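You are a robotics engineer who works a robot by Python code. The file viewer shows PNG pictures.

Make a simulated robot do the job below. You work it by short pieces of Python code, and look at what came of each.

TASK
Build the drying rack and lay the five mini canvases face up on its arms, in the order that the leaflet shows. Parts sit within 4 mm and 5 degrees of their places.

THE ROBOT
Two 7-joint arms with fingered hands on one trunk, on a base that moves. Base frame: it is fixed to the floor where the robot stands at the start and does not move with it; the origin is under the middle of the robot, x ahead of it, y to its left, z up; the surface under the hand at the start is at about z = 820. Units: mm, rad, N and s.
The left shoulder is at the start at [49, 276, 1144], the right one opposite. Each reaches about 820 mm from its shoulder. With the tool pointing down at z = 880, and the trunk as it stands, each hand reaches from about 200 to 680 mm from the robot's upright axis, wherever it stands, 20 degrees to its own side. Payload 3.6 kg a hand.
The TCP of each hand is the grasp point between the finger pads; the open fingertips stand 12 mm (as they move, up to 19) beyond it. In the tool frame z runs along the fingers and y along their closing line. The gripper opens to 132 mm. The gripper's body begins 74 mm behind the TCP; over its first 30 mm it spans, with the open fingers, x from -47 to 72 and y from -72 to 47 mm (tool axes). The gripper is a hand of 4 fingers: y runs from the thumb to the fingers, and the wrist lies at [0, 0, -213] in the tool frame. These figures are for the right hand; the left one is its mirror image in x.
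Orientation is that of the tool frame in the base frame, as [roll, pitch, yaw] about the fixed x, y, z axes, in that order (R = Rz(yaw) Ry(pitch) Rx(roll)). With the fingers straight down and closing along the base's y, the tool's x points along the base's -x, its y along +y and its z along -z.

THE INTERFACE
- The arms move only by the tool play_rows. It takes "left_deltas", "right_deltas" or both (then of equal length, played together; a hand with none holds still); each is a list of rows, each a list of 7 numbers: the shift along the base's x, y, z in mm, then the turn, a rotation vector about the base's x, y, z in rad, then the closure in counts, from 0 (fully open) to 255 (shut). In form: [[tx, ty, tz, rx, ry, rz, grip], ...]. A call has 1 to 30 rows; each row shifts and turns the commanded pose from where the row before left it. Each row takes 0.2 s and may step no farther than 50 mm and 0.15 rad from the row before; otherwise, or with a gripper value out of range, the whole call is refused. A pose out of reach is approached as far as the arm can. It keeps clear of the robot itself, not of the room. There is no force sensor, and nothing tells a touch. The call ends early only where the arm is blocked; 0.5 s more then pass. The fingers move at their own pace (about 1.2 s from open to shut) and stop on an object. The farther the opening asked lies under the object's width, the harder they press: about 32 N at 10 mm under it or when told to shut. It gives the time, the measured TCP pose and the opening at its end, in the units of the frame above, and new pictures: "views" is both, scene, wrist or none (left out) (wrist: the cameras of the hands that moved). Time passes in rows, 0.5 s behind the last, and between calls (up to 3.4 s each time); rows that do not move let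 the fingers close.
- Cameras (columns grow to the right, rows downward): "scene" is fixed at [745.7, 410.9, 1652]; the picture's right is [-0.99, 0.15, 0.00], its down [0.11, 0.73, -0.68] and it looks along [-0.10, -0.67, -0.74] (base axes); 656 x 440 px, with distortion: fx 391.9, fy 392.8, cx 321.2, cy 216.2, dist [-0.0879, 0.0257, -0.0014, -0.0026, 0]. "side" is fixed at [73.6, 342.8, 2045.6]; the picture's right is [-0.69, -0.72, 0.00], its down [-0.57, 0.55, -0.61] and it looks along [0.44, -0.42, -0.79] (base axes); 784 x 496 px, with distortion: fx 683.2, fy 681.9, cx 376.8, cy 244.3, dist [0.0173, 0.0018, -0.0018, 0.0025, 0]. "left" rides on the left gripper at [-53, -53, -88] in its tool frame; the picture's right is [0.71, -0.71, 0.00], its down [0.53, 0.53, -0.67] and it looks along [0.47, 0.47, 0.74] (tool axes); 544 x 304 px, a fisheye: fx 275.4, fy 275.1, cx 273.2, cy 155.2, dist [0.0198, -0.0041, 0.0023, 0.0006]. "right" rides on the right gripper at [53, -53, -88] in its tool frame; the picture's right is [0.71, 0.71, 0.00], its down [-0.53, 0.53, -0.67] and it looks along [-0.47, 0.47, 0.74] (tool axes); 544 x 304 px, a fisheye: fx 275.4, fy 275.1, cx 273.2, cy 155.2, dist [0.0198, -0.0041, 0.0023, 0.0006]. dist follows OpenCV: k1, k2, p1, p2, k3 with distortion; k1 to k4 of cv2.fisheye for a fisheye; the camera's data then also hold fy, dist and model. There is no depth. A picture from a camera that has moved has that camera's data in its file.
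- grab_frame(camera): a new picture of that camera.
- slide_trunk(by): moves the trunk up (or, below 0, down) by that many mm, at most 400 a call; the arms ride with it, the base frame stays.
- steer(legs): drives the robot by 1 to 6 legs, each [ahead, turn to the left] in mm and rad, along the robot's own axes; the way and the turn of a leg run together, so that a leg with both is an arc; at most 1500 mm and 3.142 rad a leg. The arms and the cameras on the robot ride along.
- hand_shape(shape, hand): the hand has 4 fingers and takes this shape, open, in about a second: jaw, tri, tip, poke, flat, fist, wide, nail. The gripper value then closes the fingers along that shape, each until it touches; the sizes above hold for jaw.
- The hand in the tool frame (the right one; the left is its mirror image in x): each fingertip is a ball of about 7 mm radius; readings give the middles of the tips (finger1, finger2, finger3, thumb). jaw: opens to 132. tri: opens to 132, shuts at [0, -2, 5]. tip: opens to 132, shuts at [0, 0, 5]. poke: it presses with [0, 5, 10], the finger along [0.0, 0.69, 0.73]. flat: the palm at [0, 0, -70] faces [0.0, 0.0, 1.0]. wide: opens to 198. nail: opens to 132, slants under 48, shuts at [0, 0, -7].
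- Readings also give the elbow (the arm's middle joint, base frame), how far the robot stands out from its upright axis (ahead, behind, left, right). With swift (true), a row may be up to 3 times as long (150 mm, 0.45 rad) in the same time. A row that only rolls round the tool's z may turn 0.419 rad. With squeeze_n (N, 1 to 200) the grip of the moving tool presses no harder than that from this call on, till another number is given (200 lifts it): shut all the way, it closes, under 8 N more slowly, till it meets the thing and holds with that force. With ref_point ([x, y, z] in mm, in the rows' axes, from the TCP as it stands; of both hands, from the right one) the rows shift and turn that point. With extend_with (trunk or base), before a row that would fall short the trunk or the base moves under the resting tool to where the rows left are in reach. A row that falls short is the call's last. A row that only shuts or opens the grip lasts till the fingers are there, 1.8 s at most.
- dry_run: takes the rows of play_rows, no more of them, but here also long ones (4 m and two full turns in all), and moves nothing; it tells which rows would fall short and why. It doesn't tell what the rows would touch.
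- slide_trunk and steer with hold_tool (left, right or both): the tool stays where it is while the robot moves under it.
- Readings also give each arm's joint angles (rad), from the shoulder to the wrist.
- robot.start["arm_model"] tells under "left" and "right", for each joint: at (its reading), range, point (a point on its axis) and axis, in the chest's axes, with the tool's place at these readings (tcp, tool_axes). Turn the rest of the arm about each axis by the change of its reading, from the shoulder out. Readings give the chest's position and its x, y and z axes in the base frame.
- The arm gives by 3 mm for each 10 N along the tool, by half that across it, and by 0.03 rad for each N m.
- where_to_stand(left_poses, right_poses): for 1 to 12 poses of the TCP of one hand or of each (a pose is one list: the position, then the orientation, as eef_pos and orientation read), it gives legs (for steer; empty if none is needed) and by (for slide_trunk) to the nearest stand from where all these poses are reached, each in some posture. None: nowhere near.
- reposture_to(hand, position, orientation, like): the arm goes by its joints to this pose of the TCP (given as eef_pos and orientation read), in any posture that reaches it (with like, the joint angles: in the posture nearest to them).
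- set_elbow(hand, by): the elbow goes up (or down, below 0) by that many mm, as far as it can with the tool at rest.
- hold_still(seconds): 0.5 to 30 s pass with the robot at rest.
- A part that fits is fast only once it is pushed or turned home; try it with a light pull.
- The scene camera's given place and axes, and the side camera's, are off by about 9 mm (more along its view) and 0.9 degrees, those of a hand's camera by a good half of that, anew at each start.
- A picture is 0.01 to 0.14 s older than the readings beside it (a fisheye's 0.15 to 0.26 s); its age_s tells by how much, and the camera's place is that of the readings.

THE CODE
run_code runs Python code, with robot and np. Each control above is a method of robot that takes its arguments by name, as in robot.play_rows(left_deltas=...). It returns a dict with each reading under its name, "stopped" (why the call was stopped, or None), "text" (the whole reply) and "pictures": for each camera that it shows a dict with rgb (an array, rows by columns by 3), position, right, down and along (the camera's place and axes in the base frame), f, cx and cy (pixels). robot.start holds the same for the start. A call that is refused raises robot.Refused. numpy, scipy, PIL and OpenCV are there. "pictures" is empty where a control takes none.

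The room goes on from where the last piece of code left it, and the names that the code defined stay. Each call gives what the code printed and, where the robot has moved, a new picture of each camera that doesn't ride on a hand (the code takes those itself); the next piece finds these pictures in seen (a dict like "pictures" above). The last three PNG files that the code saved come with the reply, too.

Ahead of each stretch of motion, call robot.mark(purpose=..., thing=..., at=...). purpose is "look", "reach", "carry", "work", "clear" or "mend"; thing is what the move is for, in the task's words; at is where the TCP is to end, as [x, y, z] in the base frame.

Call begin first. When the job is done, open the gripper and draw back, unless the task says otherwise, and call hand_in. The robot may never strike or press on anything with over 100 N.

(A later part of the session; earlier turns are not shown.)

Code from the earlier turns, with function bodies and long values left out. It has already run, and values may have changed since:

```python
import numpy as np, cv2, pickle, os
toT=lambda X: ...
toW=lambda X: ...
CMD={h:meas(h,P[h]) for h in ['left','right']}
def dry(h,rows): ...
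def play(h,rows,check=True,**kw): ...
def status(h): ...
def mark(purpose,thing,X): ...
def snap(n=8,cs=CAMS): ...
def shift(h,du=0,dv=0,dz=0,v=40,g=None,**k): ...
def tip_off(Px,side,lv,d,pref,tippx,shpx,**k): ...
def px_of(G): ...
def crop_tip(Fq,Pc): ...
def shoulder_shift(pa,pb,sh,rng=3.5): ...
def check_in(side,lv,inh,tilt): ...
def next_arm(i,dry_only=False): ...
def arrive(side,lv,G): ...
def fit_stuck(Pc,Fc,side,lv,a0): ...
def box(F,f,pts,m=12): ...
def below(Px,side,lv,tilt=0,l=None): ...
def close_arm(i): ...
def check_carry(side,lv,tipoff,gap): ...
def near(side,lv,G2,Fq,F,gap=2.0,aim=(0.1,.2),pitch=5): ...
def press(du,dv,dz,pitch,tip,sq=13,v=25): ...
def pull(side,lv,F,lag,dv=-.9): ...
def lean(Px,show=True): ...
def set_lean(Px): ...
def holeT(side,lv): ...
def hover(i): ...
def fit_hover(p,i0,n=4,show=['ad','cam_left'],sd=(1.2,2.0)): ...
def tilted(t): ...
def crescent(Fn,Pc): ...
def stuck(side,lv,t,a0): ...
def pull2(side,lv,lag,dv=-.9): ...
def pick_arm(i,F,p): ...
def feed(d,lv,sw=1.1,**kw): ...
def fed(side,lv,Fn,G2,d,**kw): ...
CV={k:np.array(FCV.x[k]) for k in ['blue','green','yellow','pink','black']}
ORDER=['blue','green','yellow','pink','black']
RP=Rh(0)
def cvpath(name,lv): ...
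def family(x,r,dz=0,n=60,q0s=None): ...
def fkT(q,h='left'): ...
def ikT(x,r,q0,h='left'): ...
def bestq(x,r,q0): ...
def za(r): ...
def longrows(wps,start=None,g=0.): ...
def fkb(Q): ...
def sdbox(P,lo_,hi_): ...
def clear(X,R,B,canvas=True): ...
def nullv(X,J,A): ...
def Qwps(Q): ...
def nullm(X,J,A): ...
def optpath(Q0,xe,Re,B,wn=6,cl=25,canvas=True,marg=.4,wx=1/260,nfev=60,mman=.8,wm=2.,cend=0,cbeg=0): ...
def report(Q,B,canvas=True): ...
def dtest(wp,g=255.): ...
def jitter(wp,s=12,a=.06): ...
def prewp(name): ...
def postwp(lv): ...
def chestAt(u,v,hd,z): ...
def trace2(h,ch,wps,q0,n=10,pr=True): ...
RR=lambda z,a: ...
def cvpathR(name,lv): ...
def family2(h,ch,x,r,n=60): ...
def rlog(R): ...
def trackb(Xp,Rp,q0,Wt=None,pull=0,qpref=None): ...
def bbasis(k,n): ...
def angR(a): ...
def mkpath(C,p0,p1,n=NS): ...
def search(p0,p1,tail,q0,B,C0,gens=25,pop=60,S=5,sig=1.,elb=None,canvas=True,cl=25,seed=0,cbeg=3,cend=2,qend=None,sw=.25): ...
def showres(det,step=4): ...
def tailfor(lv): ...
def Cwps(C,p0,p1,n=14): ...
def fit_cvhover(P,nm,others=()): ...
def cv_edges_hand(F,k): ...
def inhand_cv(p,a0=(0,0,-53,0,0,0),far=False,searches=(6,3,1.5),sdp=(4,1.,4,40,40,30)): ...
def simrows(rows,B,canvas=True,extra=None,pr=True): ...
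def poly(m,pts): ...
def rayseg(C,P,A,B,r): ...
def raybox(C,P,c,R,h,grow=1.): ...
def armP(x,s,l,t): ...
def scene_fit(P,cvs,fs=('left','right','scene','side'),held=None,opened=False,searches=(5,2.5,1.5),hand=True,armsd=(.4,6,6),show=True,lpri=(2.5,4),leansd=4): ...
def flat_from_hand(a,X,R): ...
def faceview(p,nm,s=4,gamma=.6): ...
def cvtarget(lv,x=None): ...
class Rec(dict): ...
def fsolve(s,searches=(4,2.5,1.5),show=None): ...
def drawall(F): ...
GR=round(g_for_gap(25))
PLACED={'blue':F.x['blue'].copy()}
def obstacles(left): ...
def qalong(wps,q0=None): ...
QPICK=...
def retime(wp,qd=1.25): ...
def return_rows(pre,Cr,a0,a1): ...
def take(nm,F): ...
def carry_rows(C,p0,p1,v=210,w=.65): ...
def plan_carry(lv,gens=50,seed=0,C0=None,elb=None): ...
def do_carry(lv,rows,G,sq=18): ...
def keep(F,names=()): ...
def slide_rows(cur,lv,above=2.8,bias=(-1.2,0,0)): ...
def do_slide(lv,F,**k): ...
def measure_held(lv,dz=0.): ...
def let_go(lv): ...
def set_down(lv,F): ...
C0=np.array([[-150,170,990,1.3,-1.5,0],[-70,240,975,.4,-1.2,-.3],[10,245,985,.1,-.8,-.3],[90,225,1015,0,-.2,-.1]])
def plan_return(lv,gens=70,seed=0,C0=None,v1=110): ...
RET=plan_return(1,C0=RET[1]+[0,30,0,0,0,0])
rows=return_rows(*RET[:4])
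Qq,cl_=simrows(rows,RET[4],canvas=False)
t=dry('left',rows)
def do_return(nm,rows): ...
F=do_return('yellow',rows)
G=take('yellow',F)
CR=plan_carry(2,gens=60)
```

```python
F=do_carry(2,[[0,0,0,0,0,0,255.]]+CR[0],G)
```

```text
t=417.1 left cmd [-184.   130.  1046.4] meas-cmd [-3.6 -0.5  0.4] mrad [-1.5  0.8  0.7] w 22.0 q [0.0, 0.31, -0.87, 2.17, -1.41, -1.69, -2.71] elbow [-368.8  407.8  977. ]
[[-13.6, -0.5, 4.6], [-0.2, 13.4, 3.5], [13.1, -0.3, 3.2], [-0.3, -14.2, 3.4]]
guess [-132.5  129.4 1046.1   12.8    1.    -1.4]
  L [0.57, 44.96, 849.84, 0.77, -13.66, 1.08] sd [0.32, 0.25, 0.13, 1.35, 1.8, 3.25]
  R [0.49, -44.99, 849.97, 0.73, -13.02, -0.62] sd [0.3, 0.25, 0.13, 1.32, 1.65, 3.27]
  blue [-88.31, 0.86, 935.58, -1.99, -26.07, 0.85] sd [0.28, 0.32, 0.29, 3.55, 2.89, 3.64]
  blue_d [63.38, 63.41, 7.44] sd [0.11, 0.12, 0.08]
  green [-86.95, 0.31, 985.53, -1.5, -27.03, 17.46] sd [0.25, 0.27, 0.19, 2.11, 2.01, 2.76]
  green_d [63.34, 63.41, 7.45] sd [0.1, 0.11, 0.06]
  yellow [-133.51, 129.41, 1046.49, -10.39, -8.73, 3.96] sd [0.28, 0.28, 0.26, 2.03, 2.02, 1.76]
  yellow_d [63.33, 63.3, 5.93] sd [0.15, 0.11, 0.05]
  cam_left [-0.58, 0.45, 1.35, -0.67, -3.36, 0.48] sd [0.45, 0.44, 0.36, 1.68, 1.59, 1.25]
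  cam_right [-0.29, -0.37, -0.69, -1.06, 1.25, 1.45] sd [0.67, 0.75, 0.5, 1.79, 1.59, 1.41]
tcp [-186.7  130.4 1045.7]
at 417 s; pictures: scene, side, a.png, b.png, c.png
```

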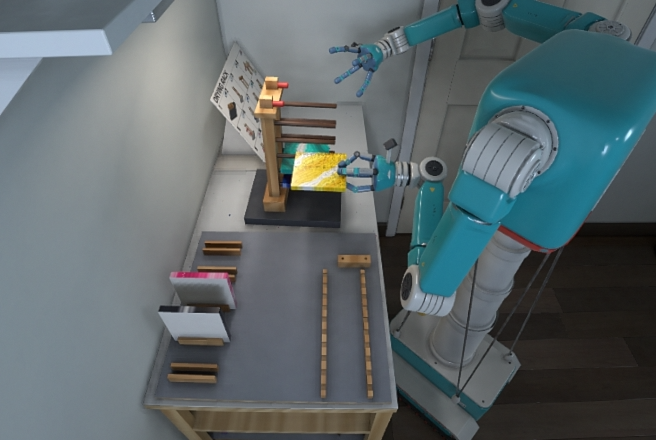

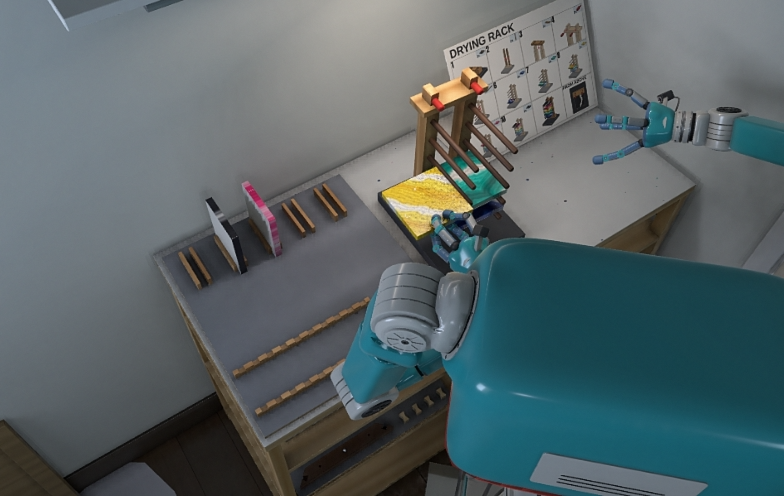

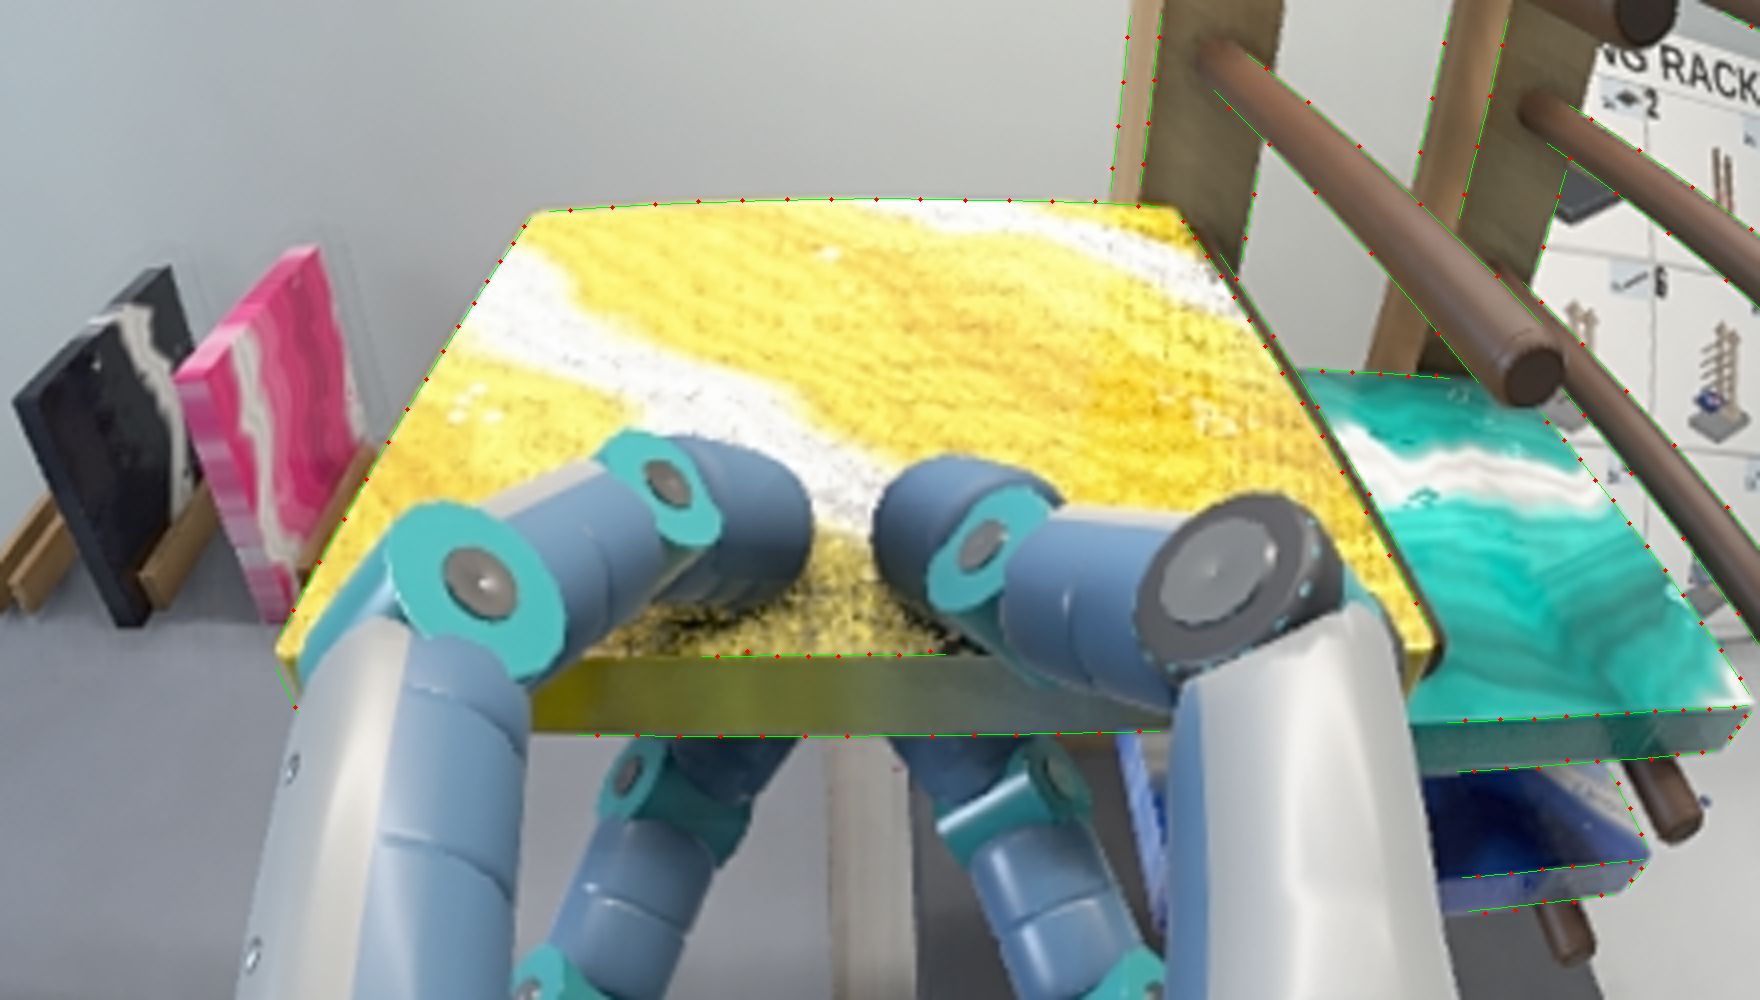

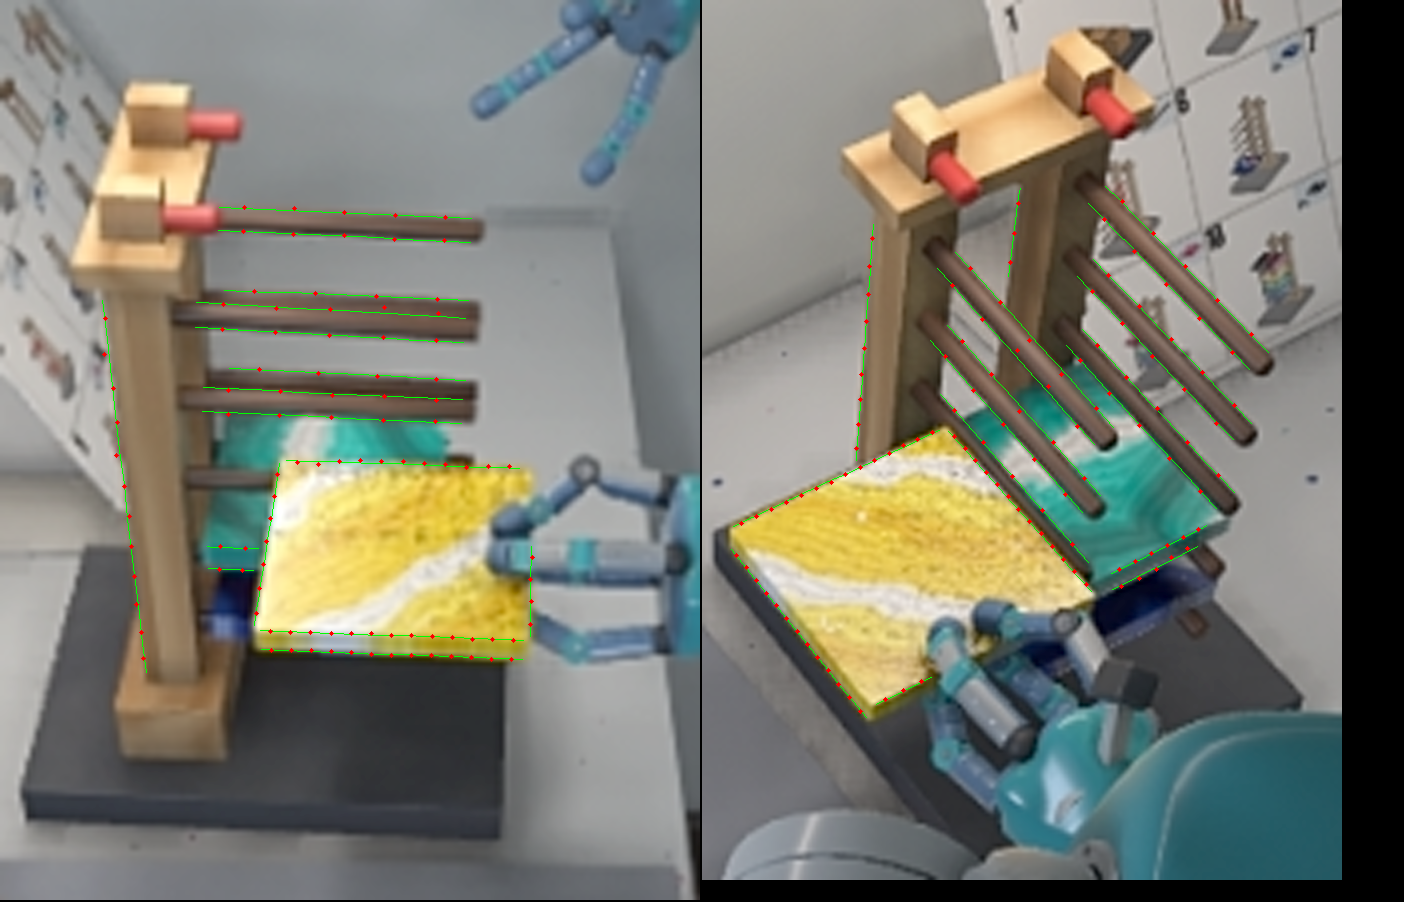

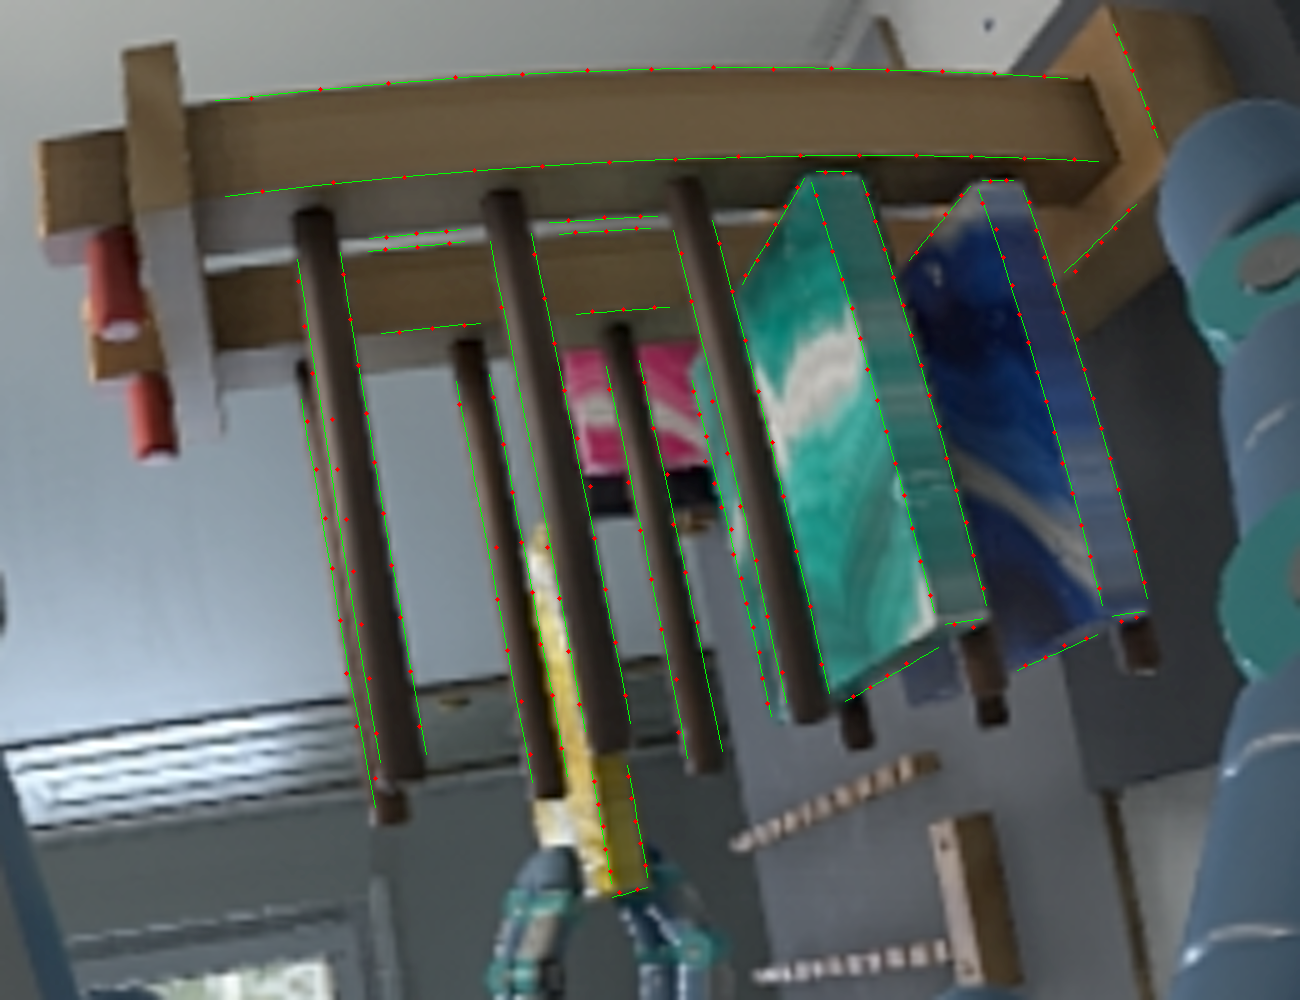

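```python
F=do_slide(2,F,bias=(-.3,-1.3,-.4))
```

```text
target [ -88.6    0.  1036.     3.9  -22.1    0. ] tcp mid [-184.1    0.8 1045.2] end [-139.4   -0.5 1037.6]
rows 10 max step 28.7 0.009 end q [0.32, 0.09, -0.76, 1.68, -1.31, -1.62, -2.63] elbow [-345.  286.  988.] min margin 0.29 max joint step per row 0.09
t=419.6 left cmd [-139.4   -0.5 1037.6] meas-cmd [-2.6  0.9 -1.2] mrad [ 0.8 -0.5  3.5] w 22.1 q [0.31, 0.07, -0.75, 1.69, -1.33, -1.61, -2.64] elbow [-350.3  285.4  987.1]
  L [0.5, 45.0, 849.87, 0.02, -13.0, 0.91] sd [0.33, 0.25, 0.13, 1.35, 1.82, 3.43]
  R [0.58, -45.06, 849.89, 0.89, -13.64, 0.14] sd [0.31, 0.25, 0.13, 1.34, 1.71, 3.36]
  blue [-88.23, 0.93, 935.68, -0.45, -26.45, -1.14] sd [0.27, 0.3, 0.24, 3.3, 2.71, 2.82]
  blue_d [63.4, 63.41, 7.47] sd [0.11, 0.12, 0.07]
  green [-87.12, 0.1, 985.92, 1.72, -26.59, 16.22] sd [0.27, 0.31, 0.22, 3.17, 2.44, 3.05]
  green_d [63.43, 63.39, 7.56] sd [0.11, 0.12, 0.06]
  yellow [-87.78, 0.3, 1036.82, 0.07, -28.31, -2.65] sd [0.29, 0.28, 0.18, 2.68, 2.2, 2.86]
  yellow_d [63.32, 62.91, 5.94] sd [0.19, 0.13, 0.05]
  cam_left [0.11, 0.77, 0.38, 1.1, -0.16, -3.65] sd [0.51, 0.44, 0.3, 1.9, 2.48, 2.08]
  cam_right [0.08, 0.02, -1.08, -0.09, -0.0, 0.53] sd [0.67, 0.73, 0.52, 1.83, 1.67, 1.42]
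tcp [-141.3    1.  1035.4] off target [ 0.8  0.3  0.8 -3.8 -6.2 -2.7]
at 420 s; pictures: scene, side, a.png, b.png, c.png
```

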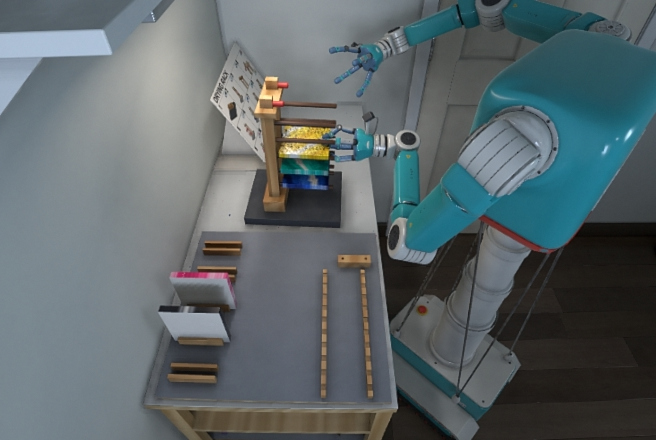

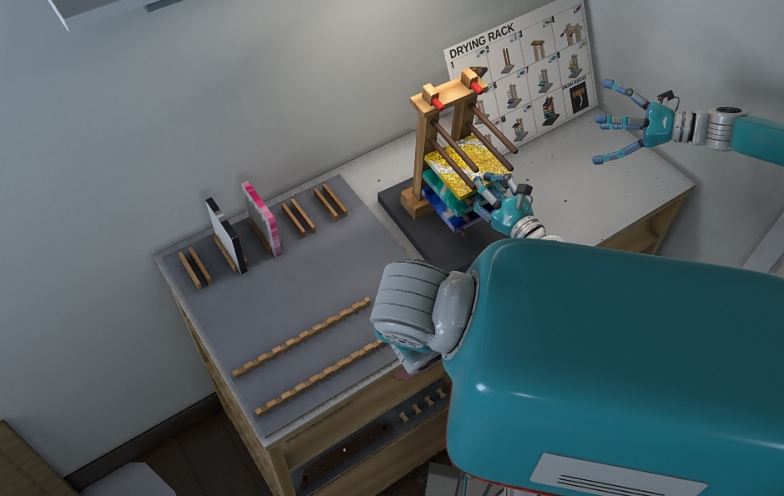

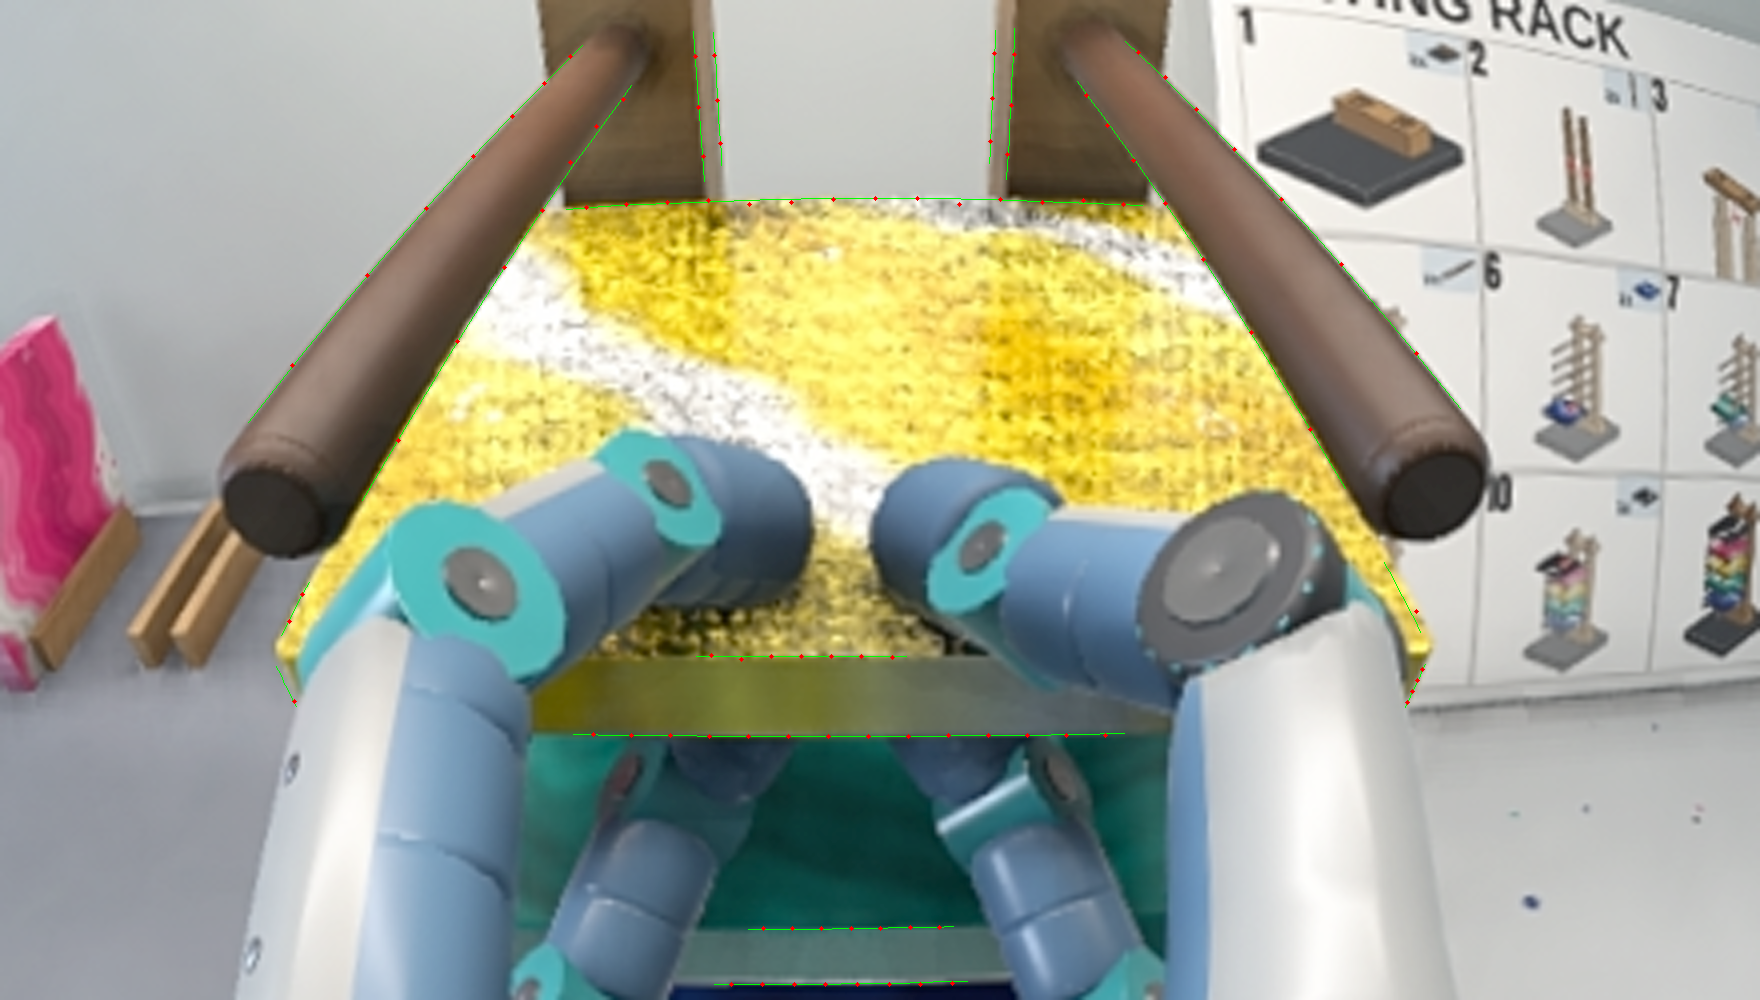

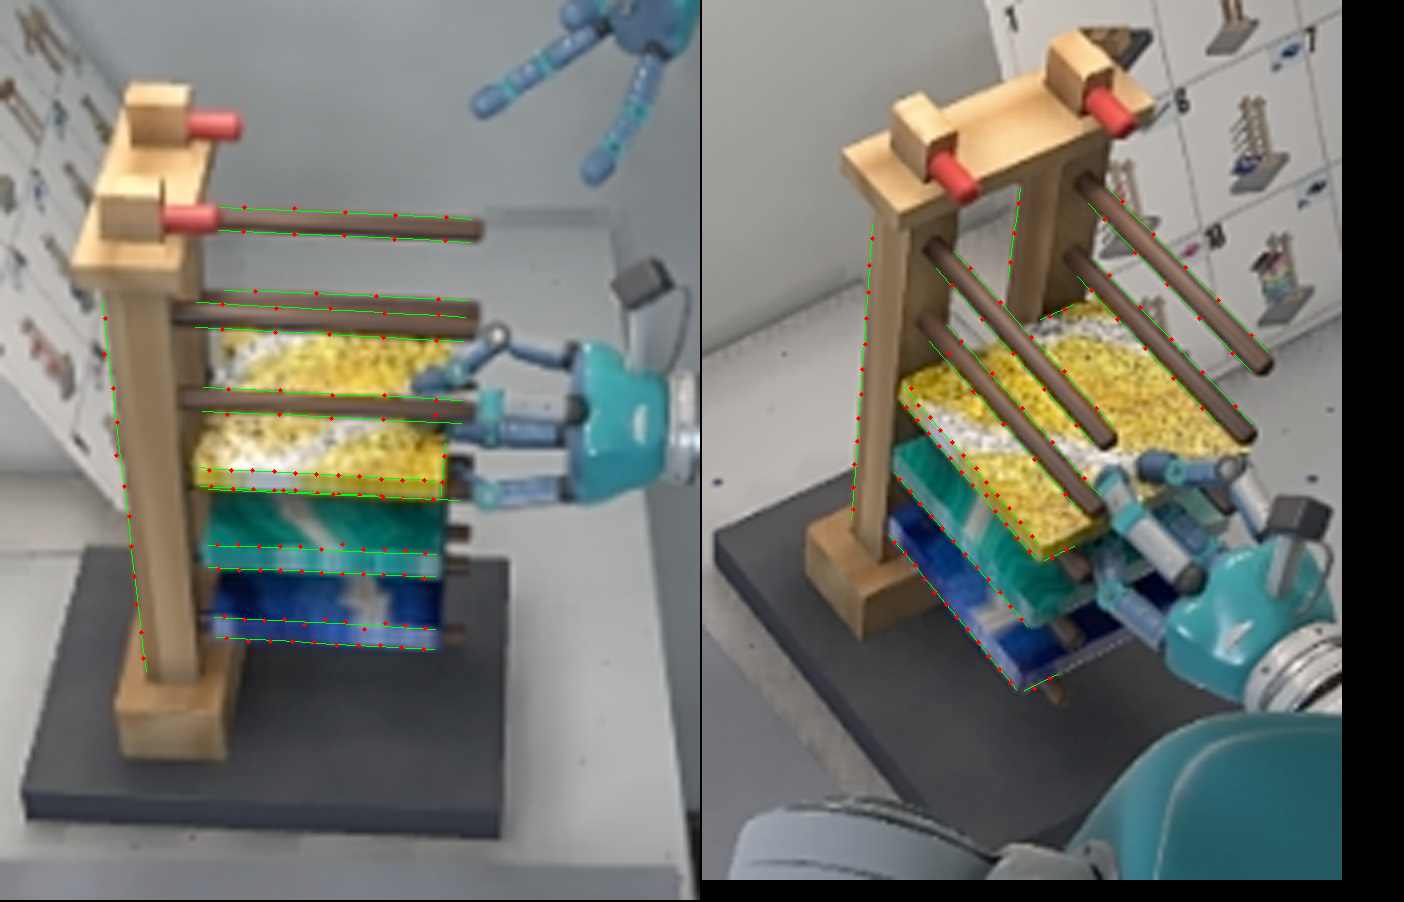

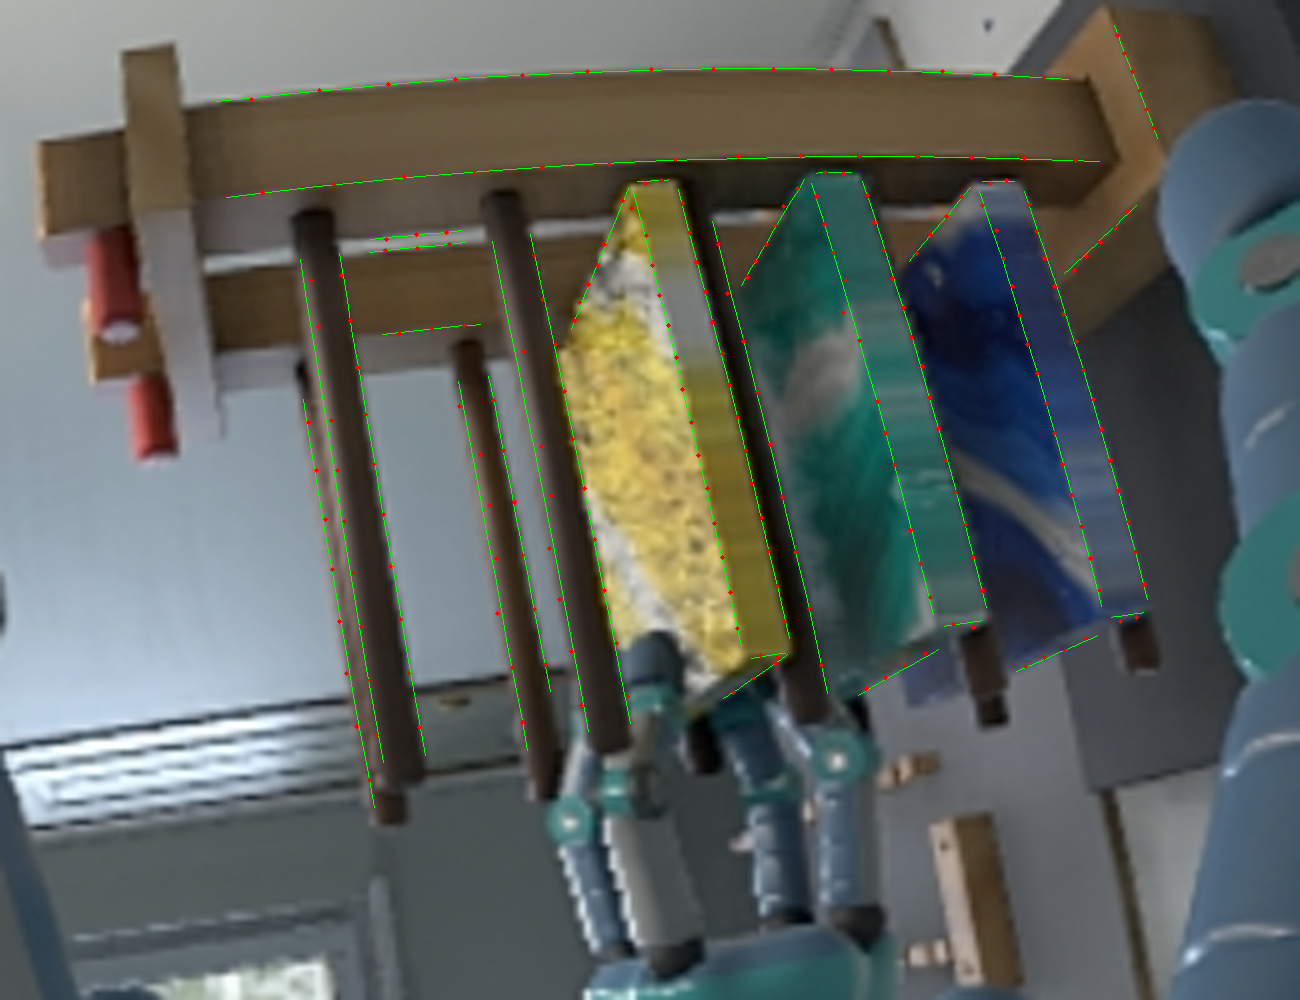

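```python
shift('left',-1.2,-.2,-.9,v=10); status('left'); F=measure_held(2)
if np.hypot(*(F.off[:2]+[.4,0]))<1.4 and F.off[2]<1.2: F=let_go(2)
```

```text
t=420.7 left cmd [-140.6   -0.7 1036.7] meas-cmd [-1.7  1.2  0.2] mrad [-0.5 -0.2  3. ] w 22.1 q [0.31, 0.07, -0.75, 1.69, -1.33, -1.61, -2.64] elbow [-350.3  285.4  987.1]
held, off target [ 1.5  0.4  0.2  0.3 -6.2 -5.3]
at 421 s; pictures: scene, side
```

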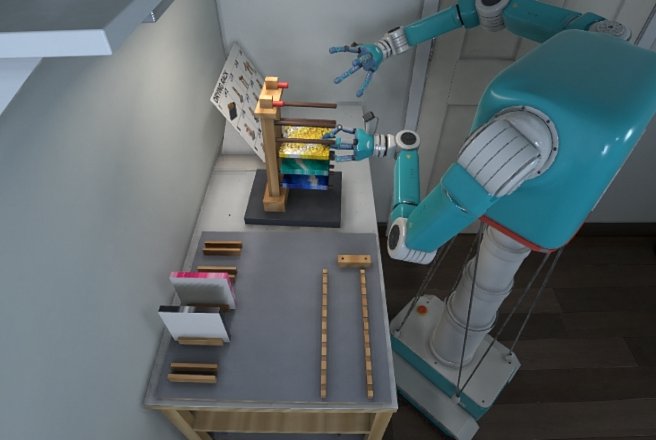

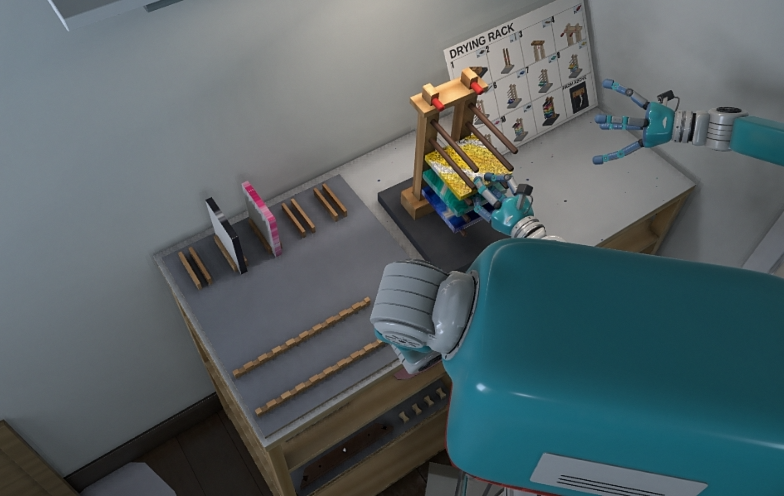

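```python
shift('left',-2.0,-.2,-.3,v=10); status('left'); F=measure_held(2)
if np.hypot(*(F.off[:2]+[.6,0]))<1.5 and F.off[2]<1.2: F=let_go(2)
```

```text
t=421.8 left cmd [-142.6   -0.9 1036.4] meas-cmd [-2.5  0.3  0.4] mrad [ 0.4 -1.   3.6] w 22.1 q [0.3, 0.06, -0.76, 1.69, -1.34, -1.61, -2.64] elbow [-351.2  285.5  983.4]
held, off target [-2.  -1.   0.4 -3.8 -4.4 -5.3]
at 422 s; pictures: scene, side
```

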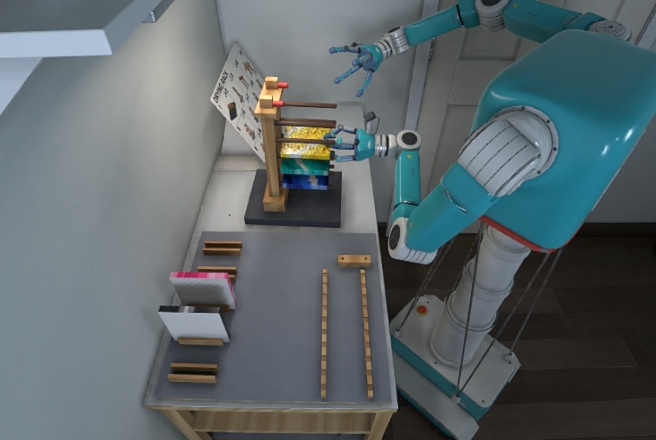

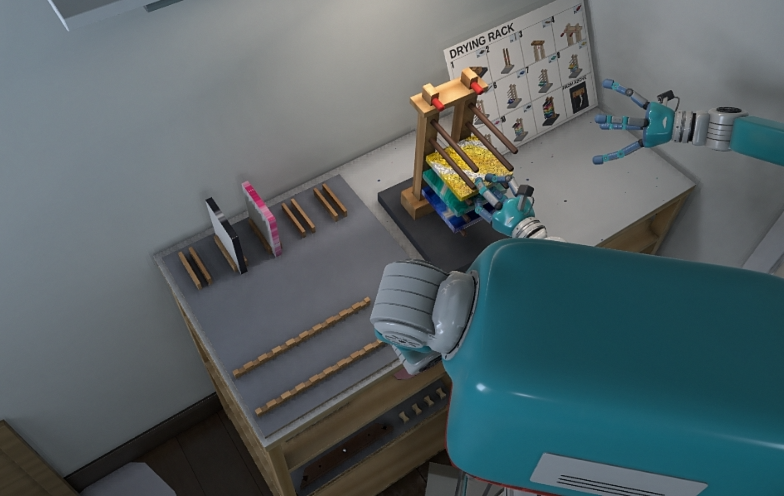

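```python
shift('left',1.1,.5,-.3,v=6); status('left'); F=measure_held(2)
if np.hypot(*(F.off[:2]+[.5,0]))<1.7 and F.off[2]<1.2: F=let_go(2)
```

```text
t=422.9 left cmd [-141.5   -0.4 1036.1] meas-cmd [-2.8  0.1  0.4] mrad [1.9 0.  3.6] w 22.0 q [0.3, 0.07, -0.75, 1.69, -1.34, -1.61, -2.64] elbow [-352.3  285.4  986.2]
held, off target [-1.6 -0.5  0.3 -1.5 -3.1 -8.1]
t=424.1 left cmd [-141.5   -0.4 1036.1] meas-cmd [-3.3  1.7 -1.7] mrad [-0.5 -1.5  4.5] w 41.9 q [0.3, 0.07, -0.76, 1.68, -1.34, -1.61, -2.63] elbow [-352.3  285.4  986.2]
  L [0.62, 44.98, 849.84, 0.37, -13.05, 1.57] sd [0.33, 0.26, 0.14, 1.37, 1.84, 3.51]
  R [0.52, -45.03, 849.91, 0.87, -12.34, -1.19] sd [0.31, 0.25, 0.13, 1.34, 1.73, 3.39]
  blue [-88.26, 0.96, 935.74, -1.96, -28.41, 1.26] sd [0.28, 0.3, 0.24, 3.27, 2.66, 2.58]
  blue_d [63.39, 63.4, 7.42] sd [0.11, 0.12, 0.07]
  green [-87.33, 0.06, 985.83, 0.57, -27.93, 18.15] sd [0.28, 0.31, 0.22, 3.09, 2.42, 2.83]
  green_d [63.46, 63.39, 7.51] sd [0.11, 0.12, 0.06]
  yellow [-89.06, 0.46, 1035.65, 0.09, -20.01, -8.91] sd [0.36, 0.35, 0.21, 3.06, 2.2, 3.4]
  yellow_d [63.35, 63.39, 7.45] sd [0.11, 0.12, 0.07]
  cam_left [1.25, 0.19, 1.56, 5.92, -1.89, -1.48] sd [0.6, 0.47, 0.32, 1.99, 2.81, 2.05]
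  cam_right [-0.33, -0.08, -0.59, 0.28, 0.29, 2.45] sd [0.68, 0.74, 0.54, 1.87, 1.7, 1.46]
tcp [-144.     0.7 1033.6] off target [-0.4  0.5 -0.3 -3.8  2.1 -8.9]
at 424 s; pictures: scene, side, a.png, b.png, c.png
```

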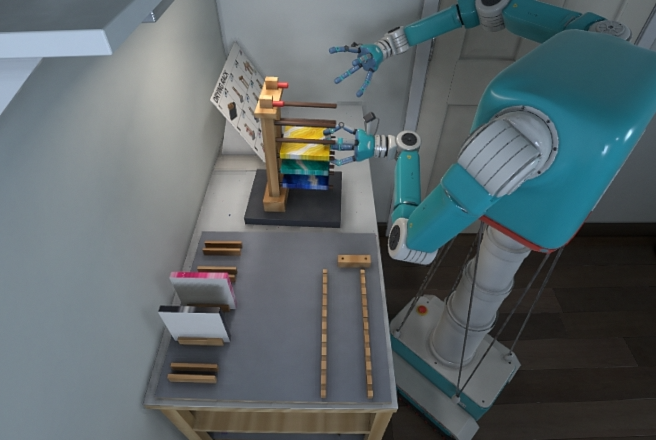

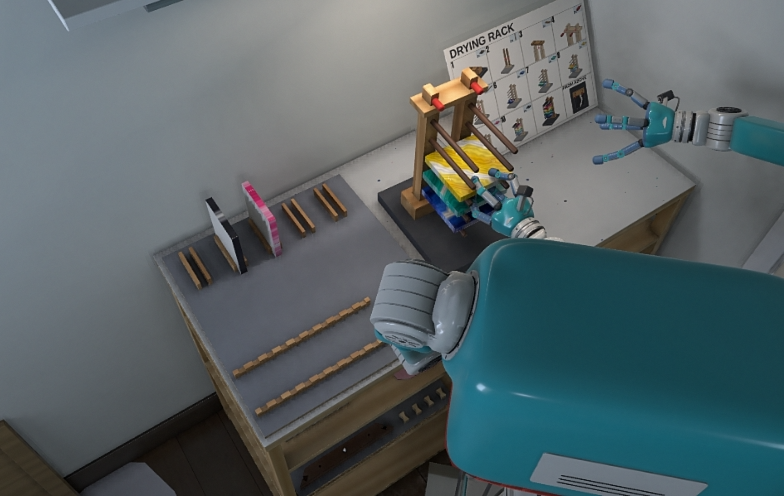

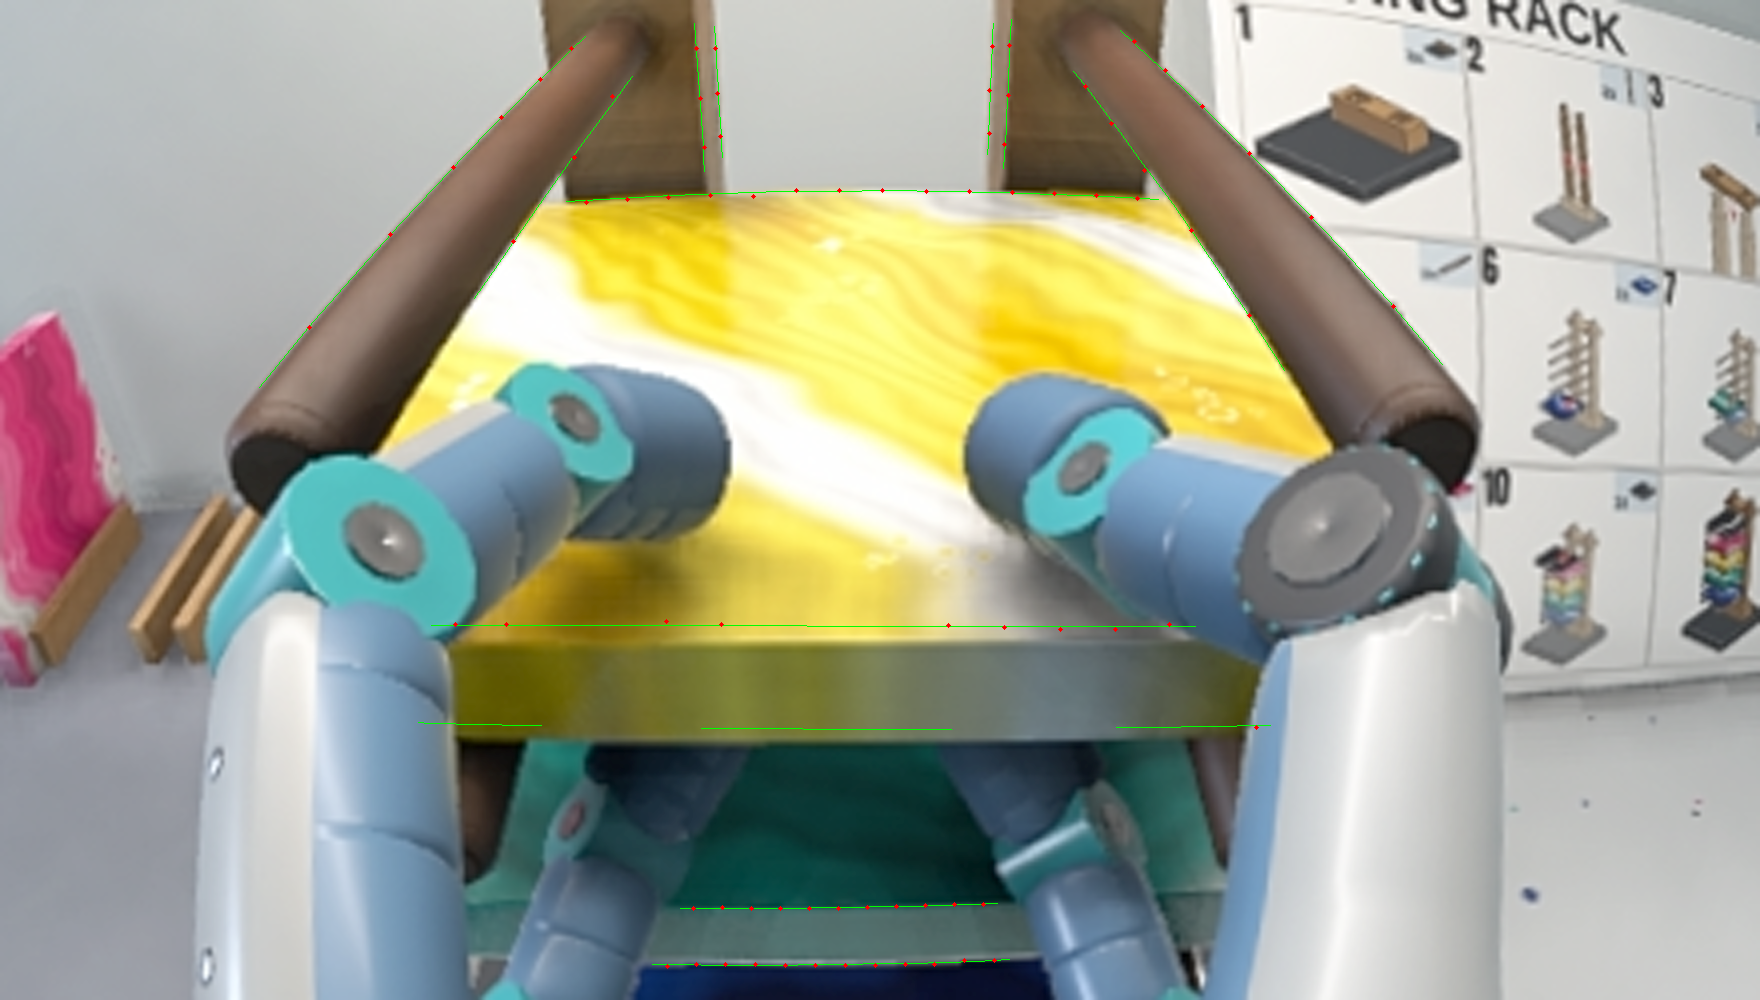

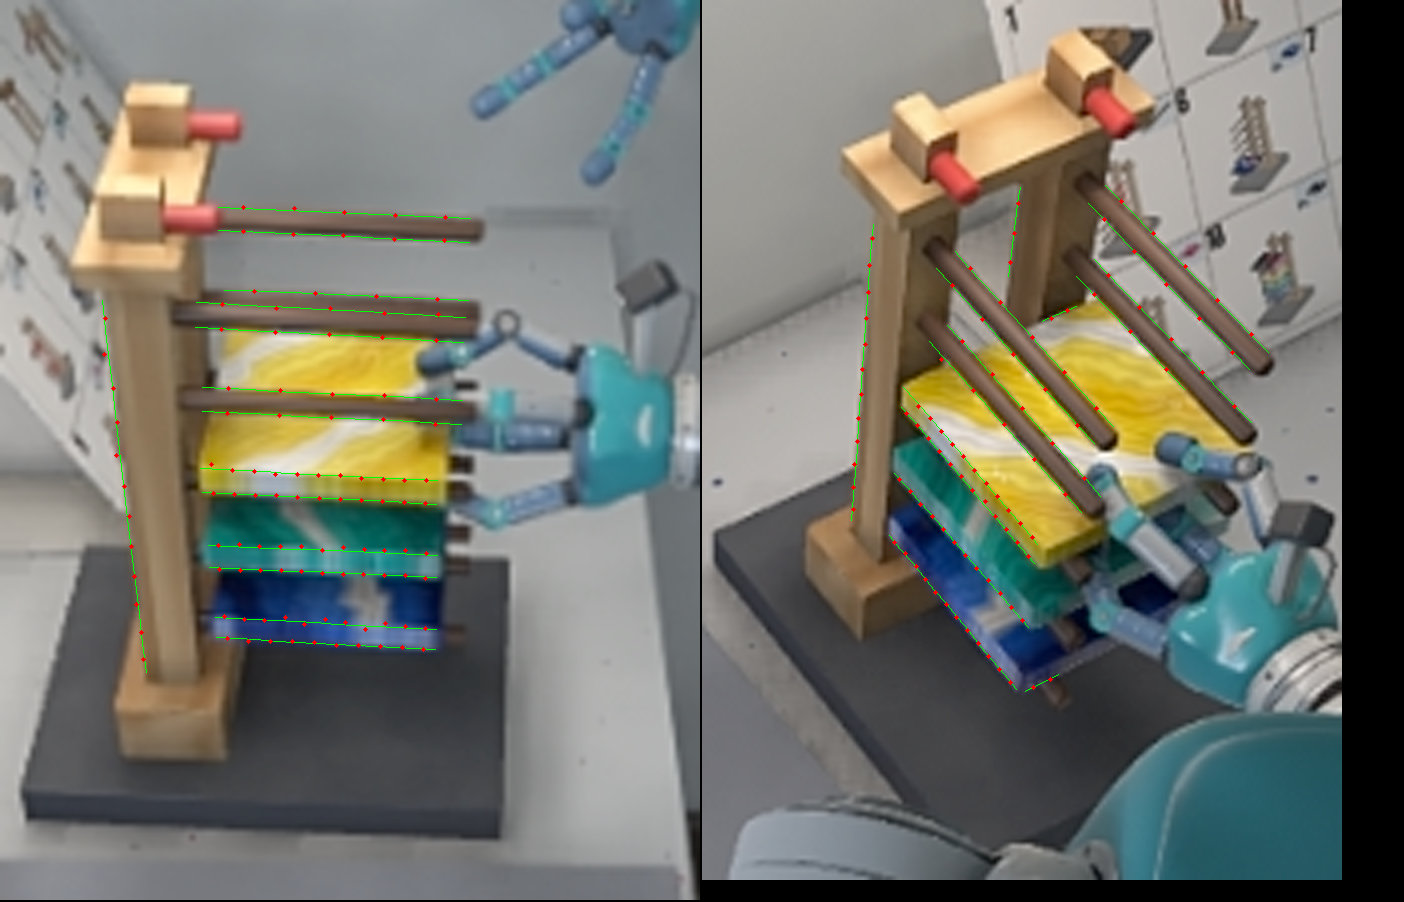

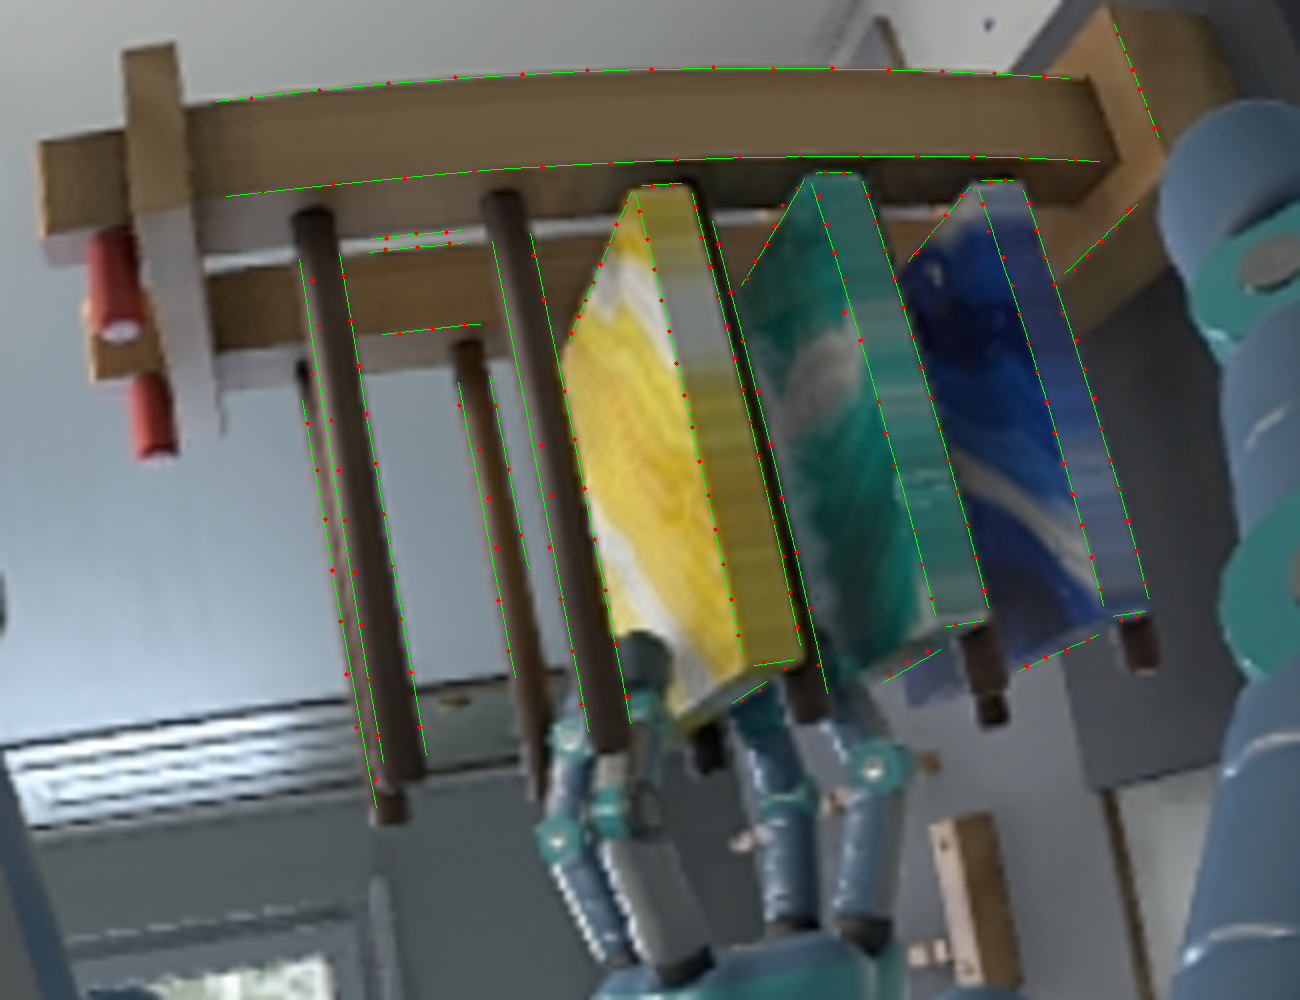

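```python
def refit(P,lv,du,opened=True,held=None):
    nm=ORDER[lv]; cv={k:(p,[.6,.6,.5,4,4,5]) for k,p in PLACED.items() if k!=nm}; cv[nm]=(cvtarget(lv)+[du,0,-.5,0,0,0],[3,3,3,8,8,8])
    F=scene_fit(P,cv,opened=opened,held=held,searches=(6,5,2.5,1.5),show=False); print(F.x[nm].round(1),'off target',(F.x[nm]-cvtarget(lv)).round(1),'lean',F.x['L'][4].round(1),F.x['R'][4].round(1)); F.P=P; return F
P=F.P; F=refit(P,2,-2.5); drawall(F)
```

```text
[ -89.8    0.3 1035.5   -1.9  -25.7   -3.6] off target [-1.2  0.3 -0.5 -5.7 -3.6 -3.6] lean -13.4 -13.0
at 424 s; pictures: a.png, b.png, c.png
```

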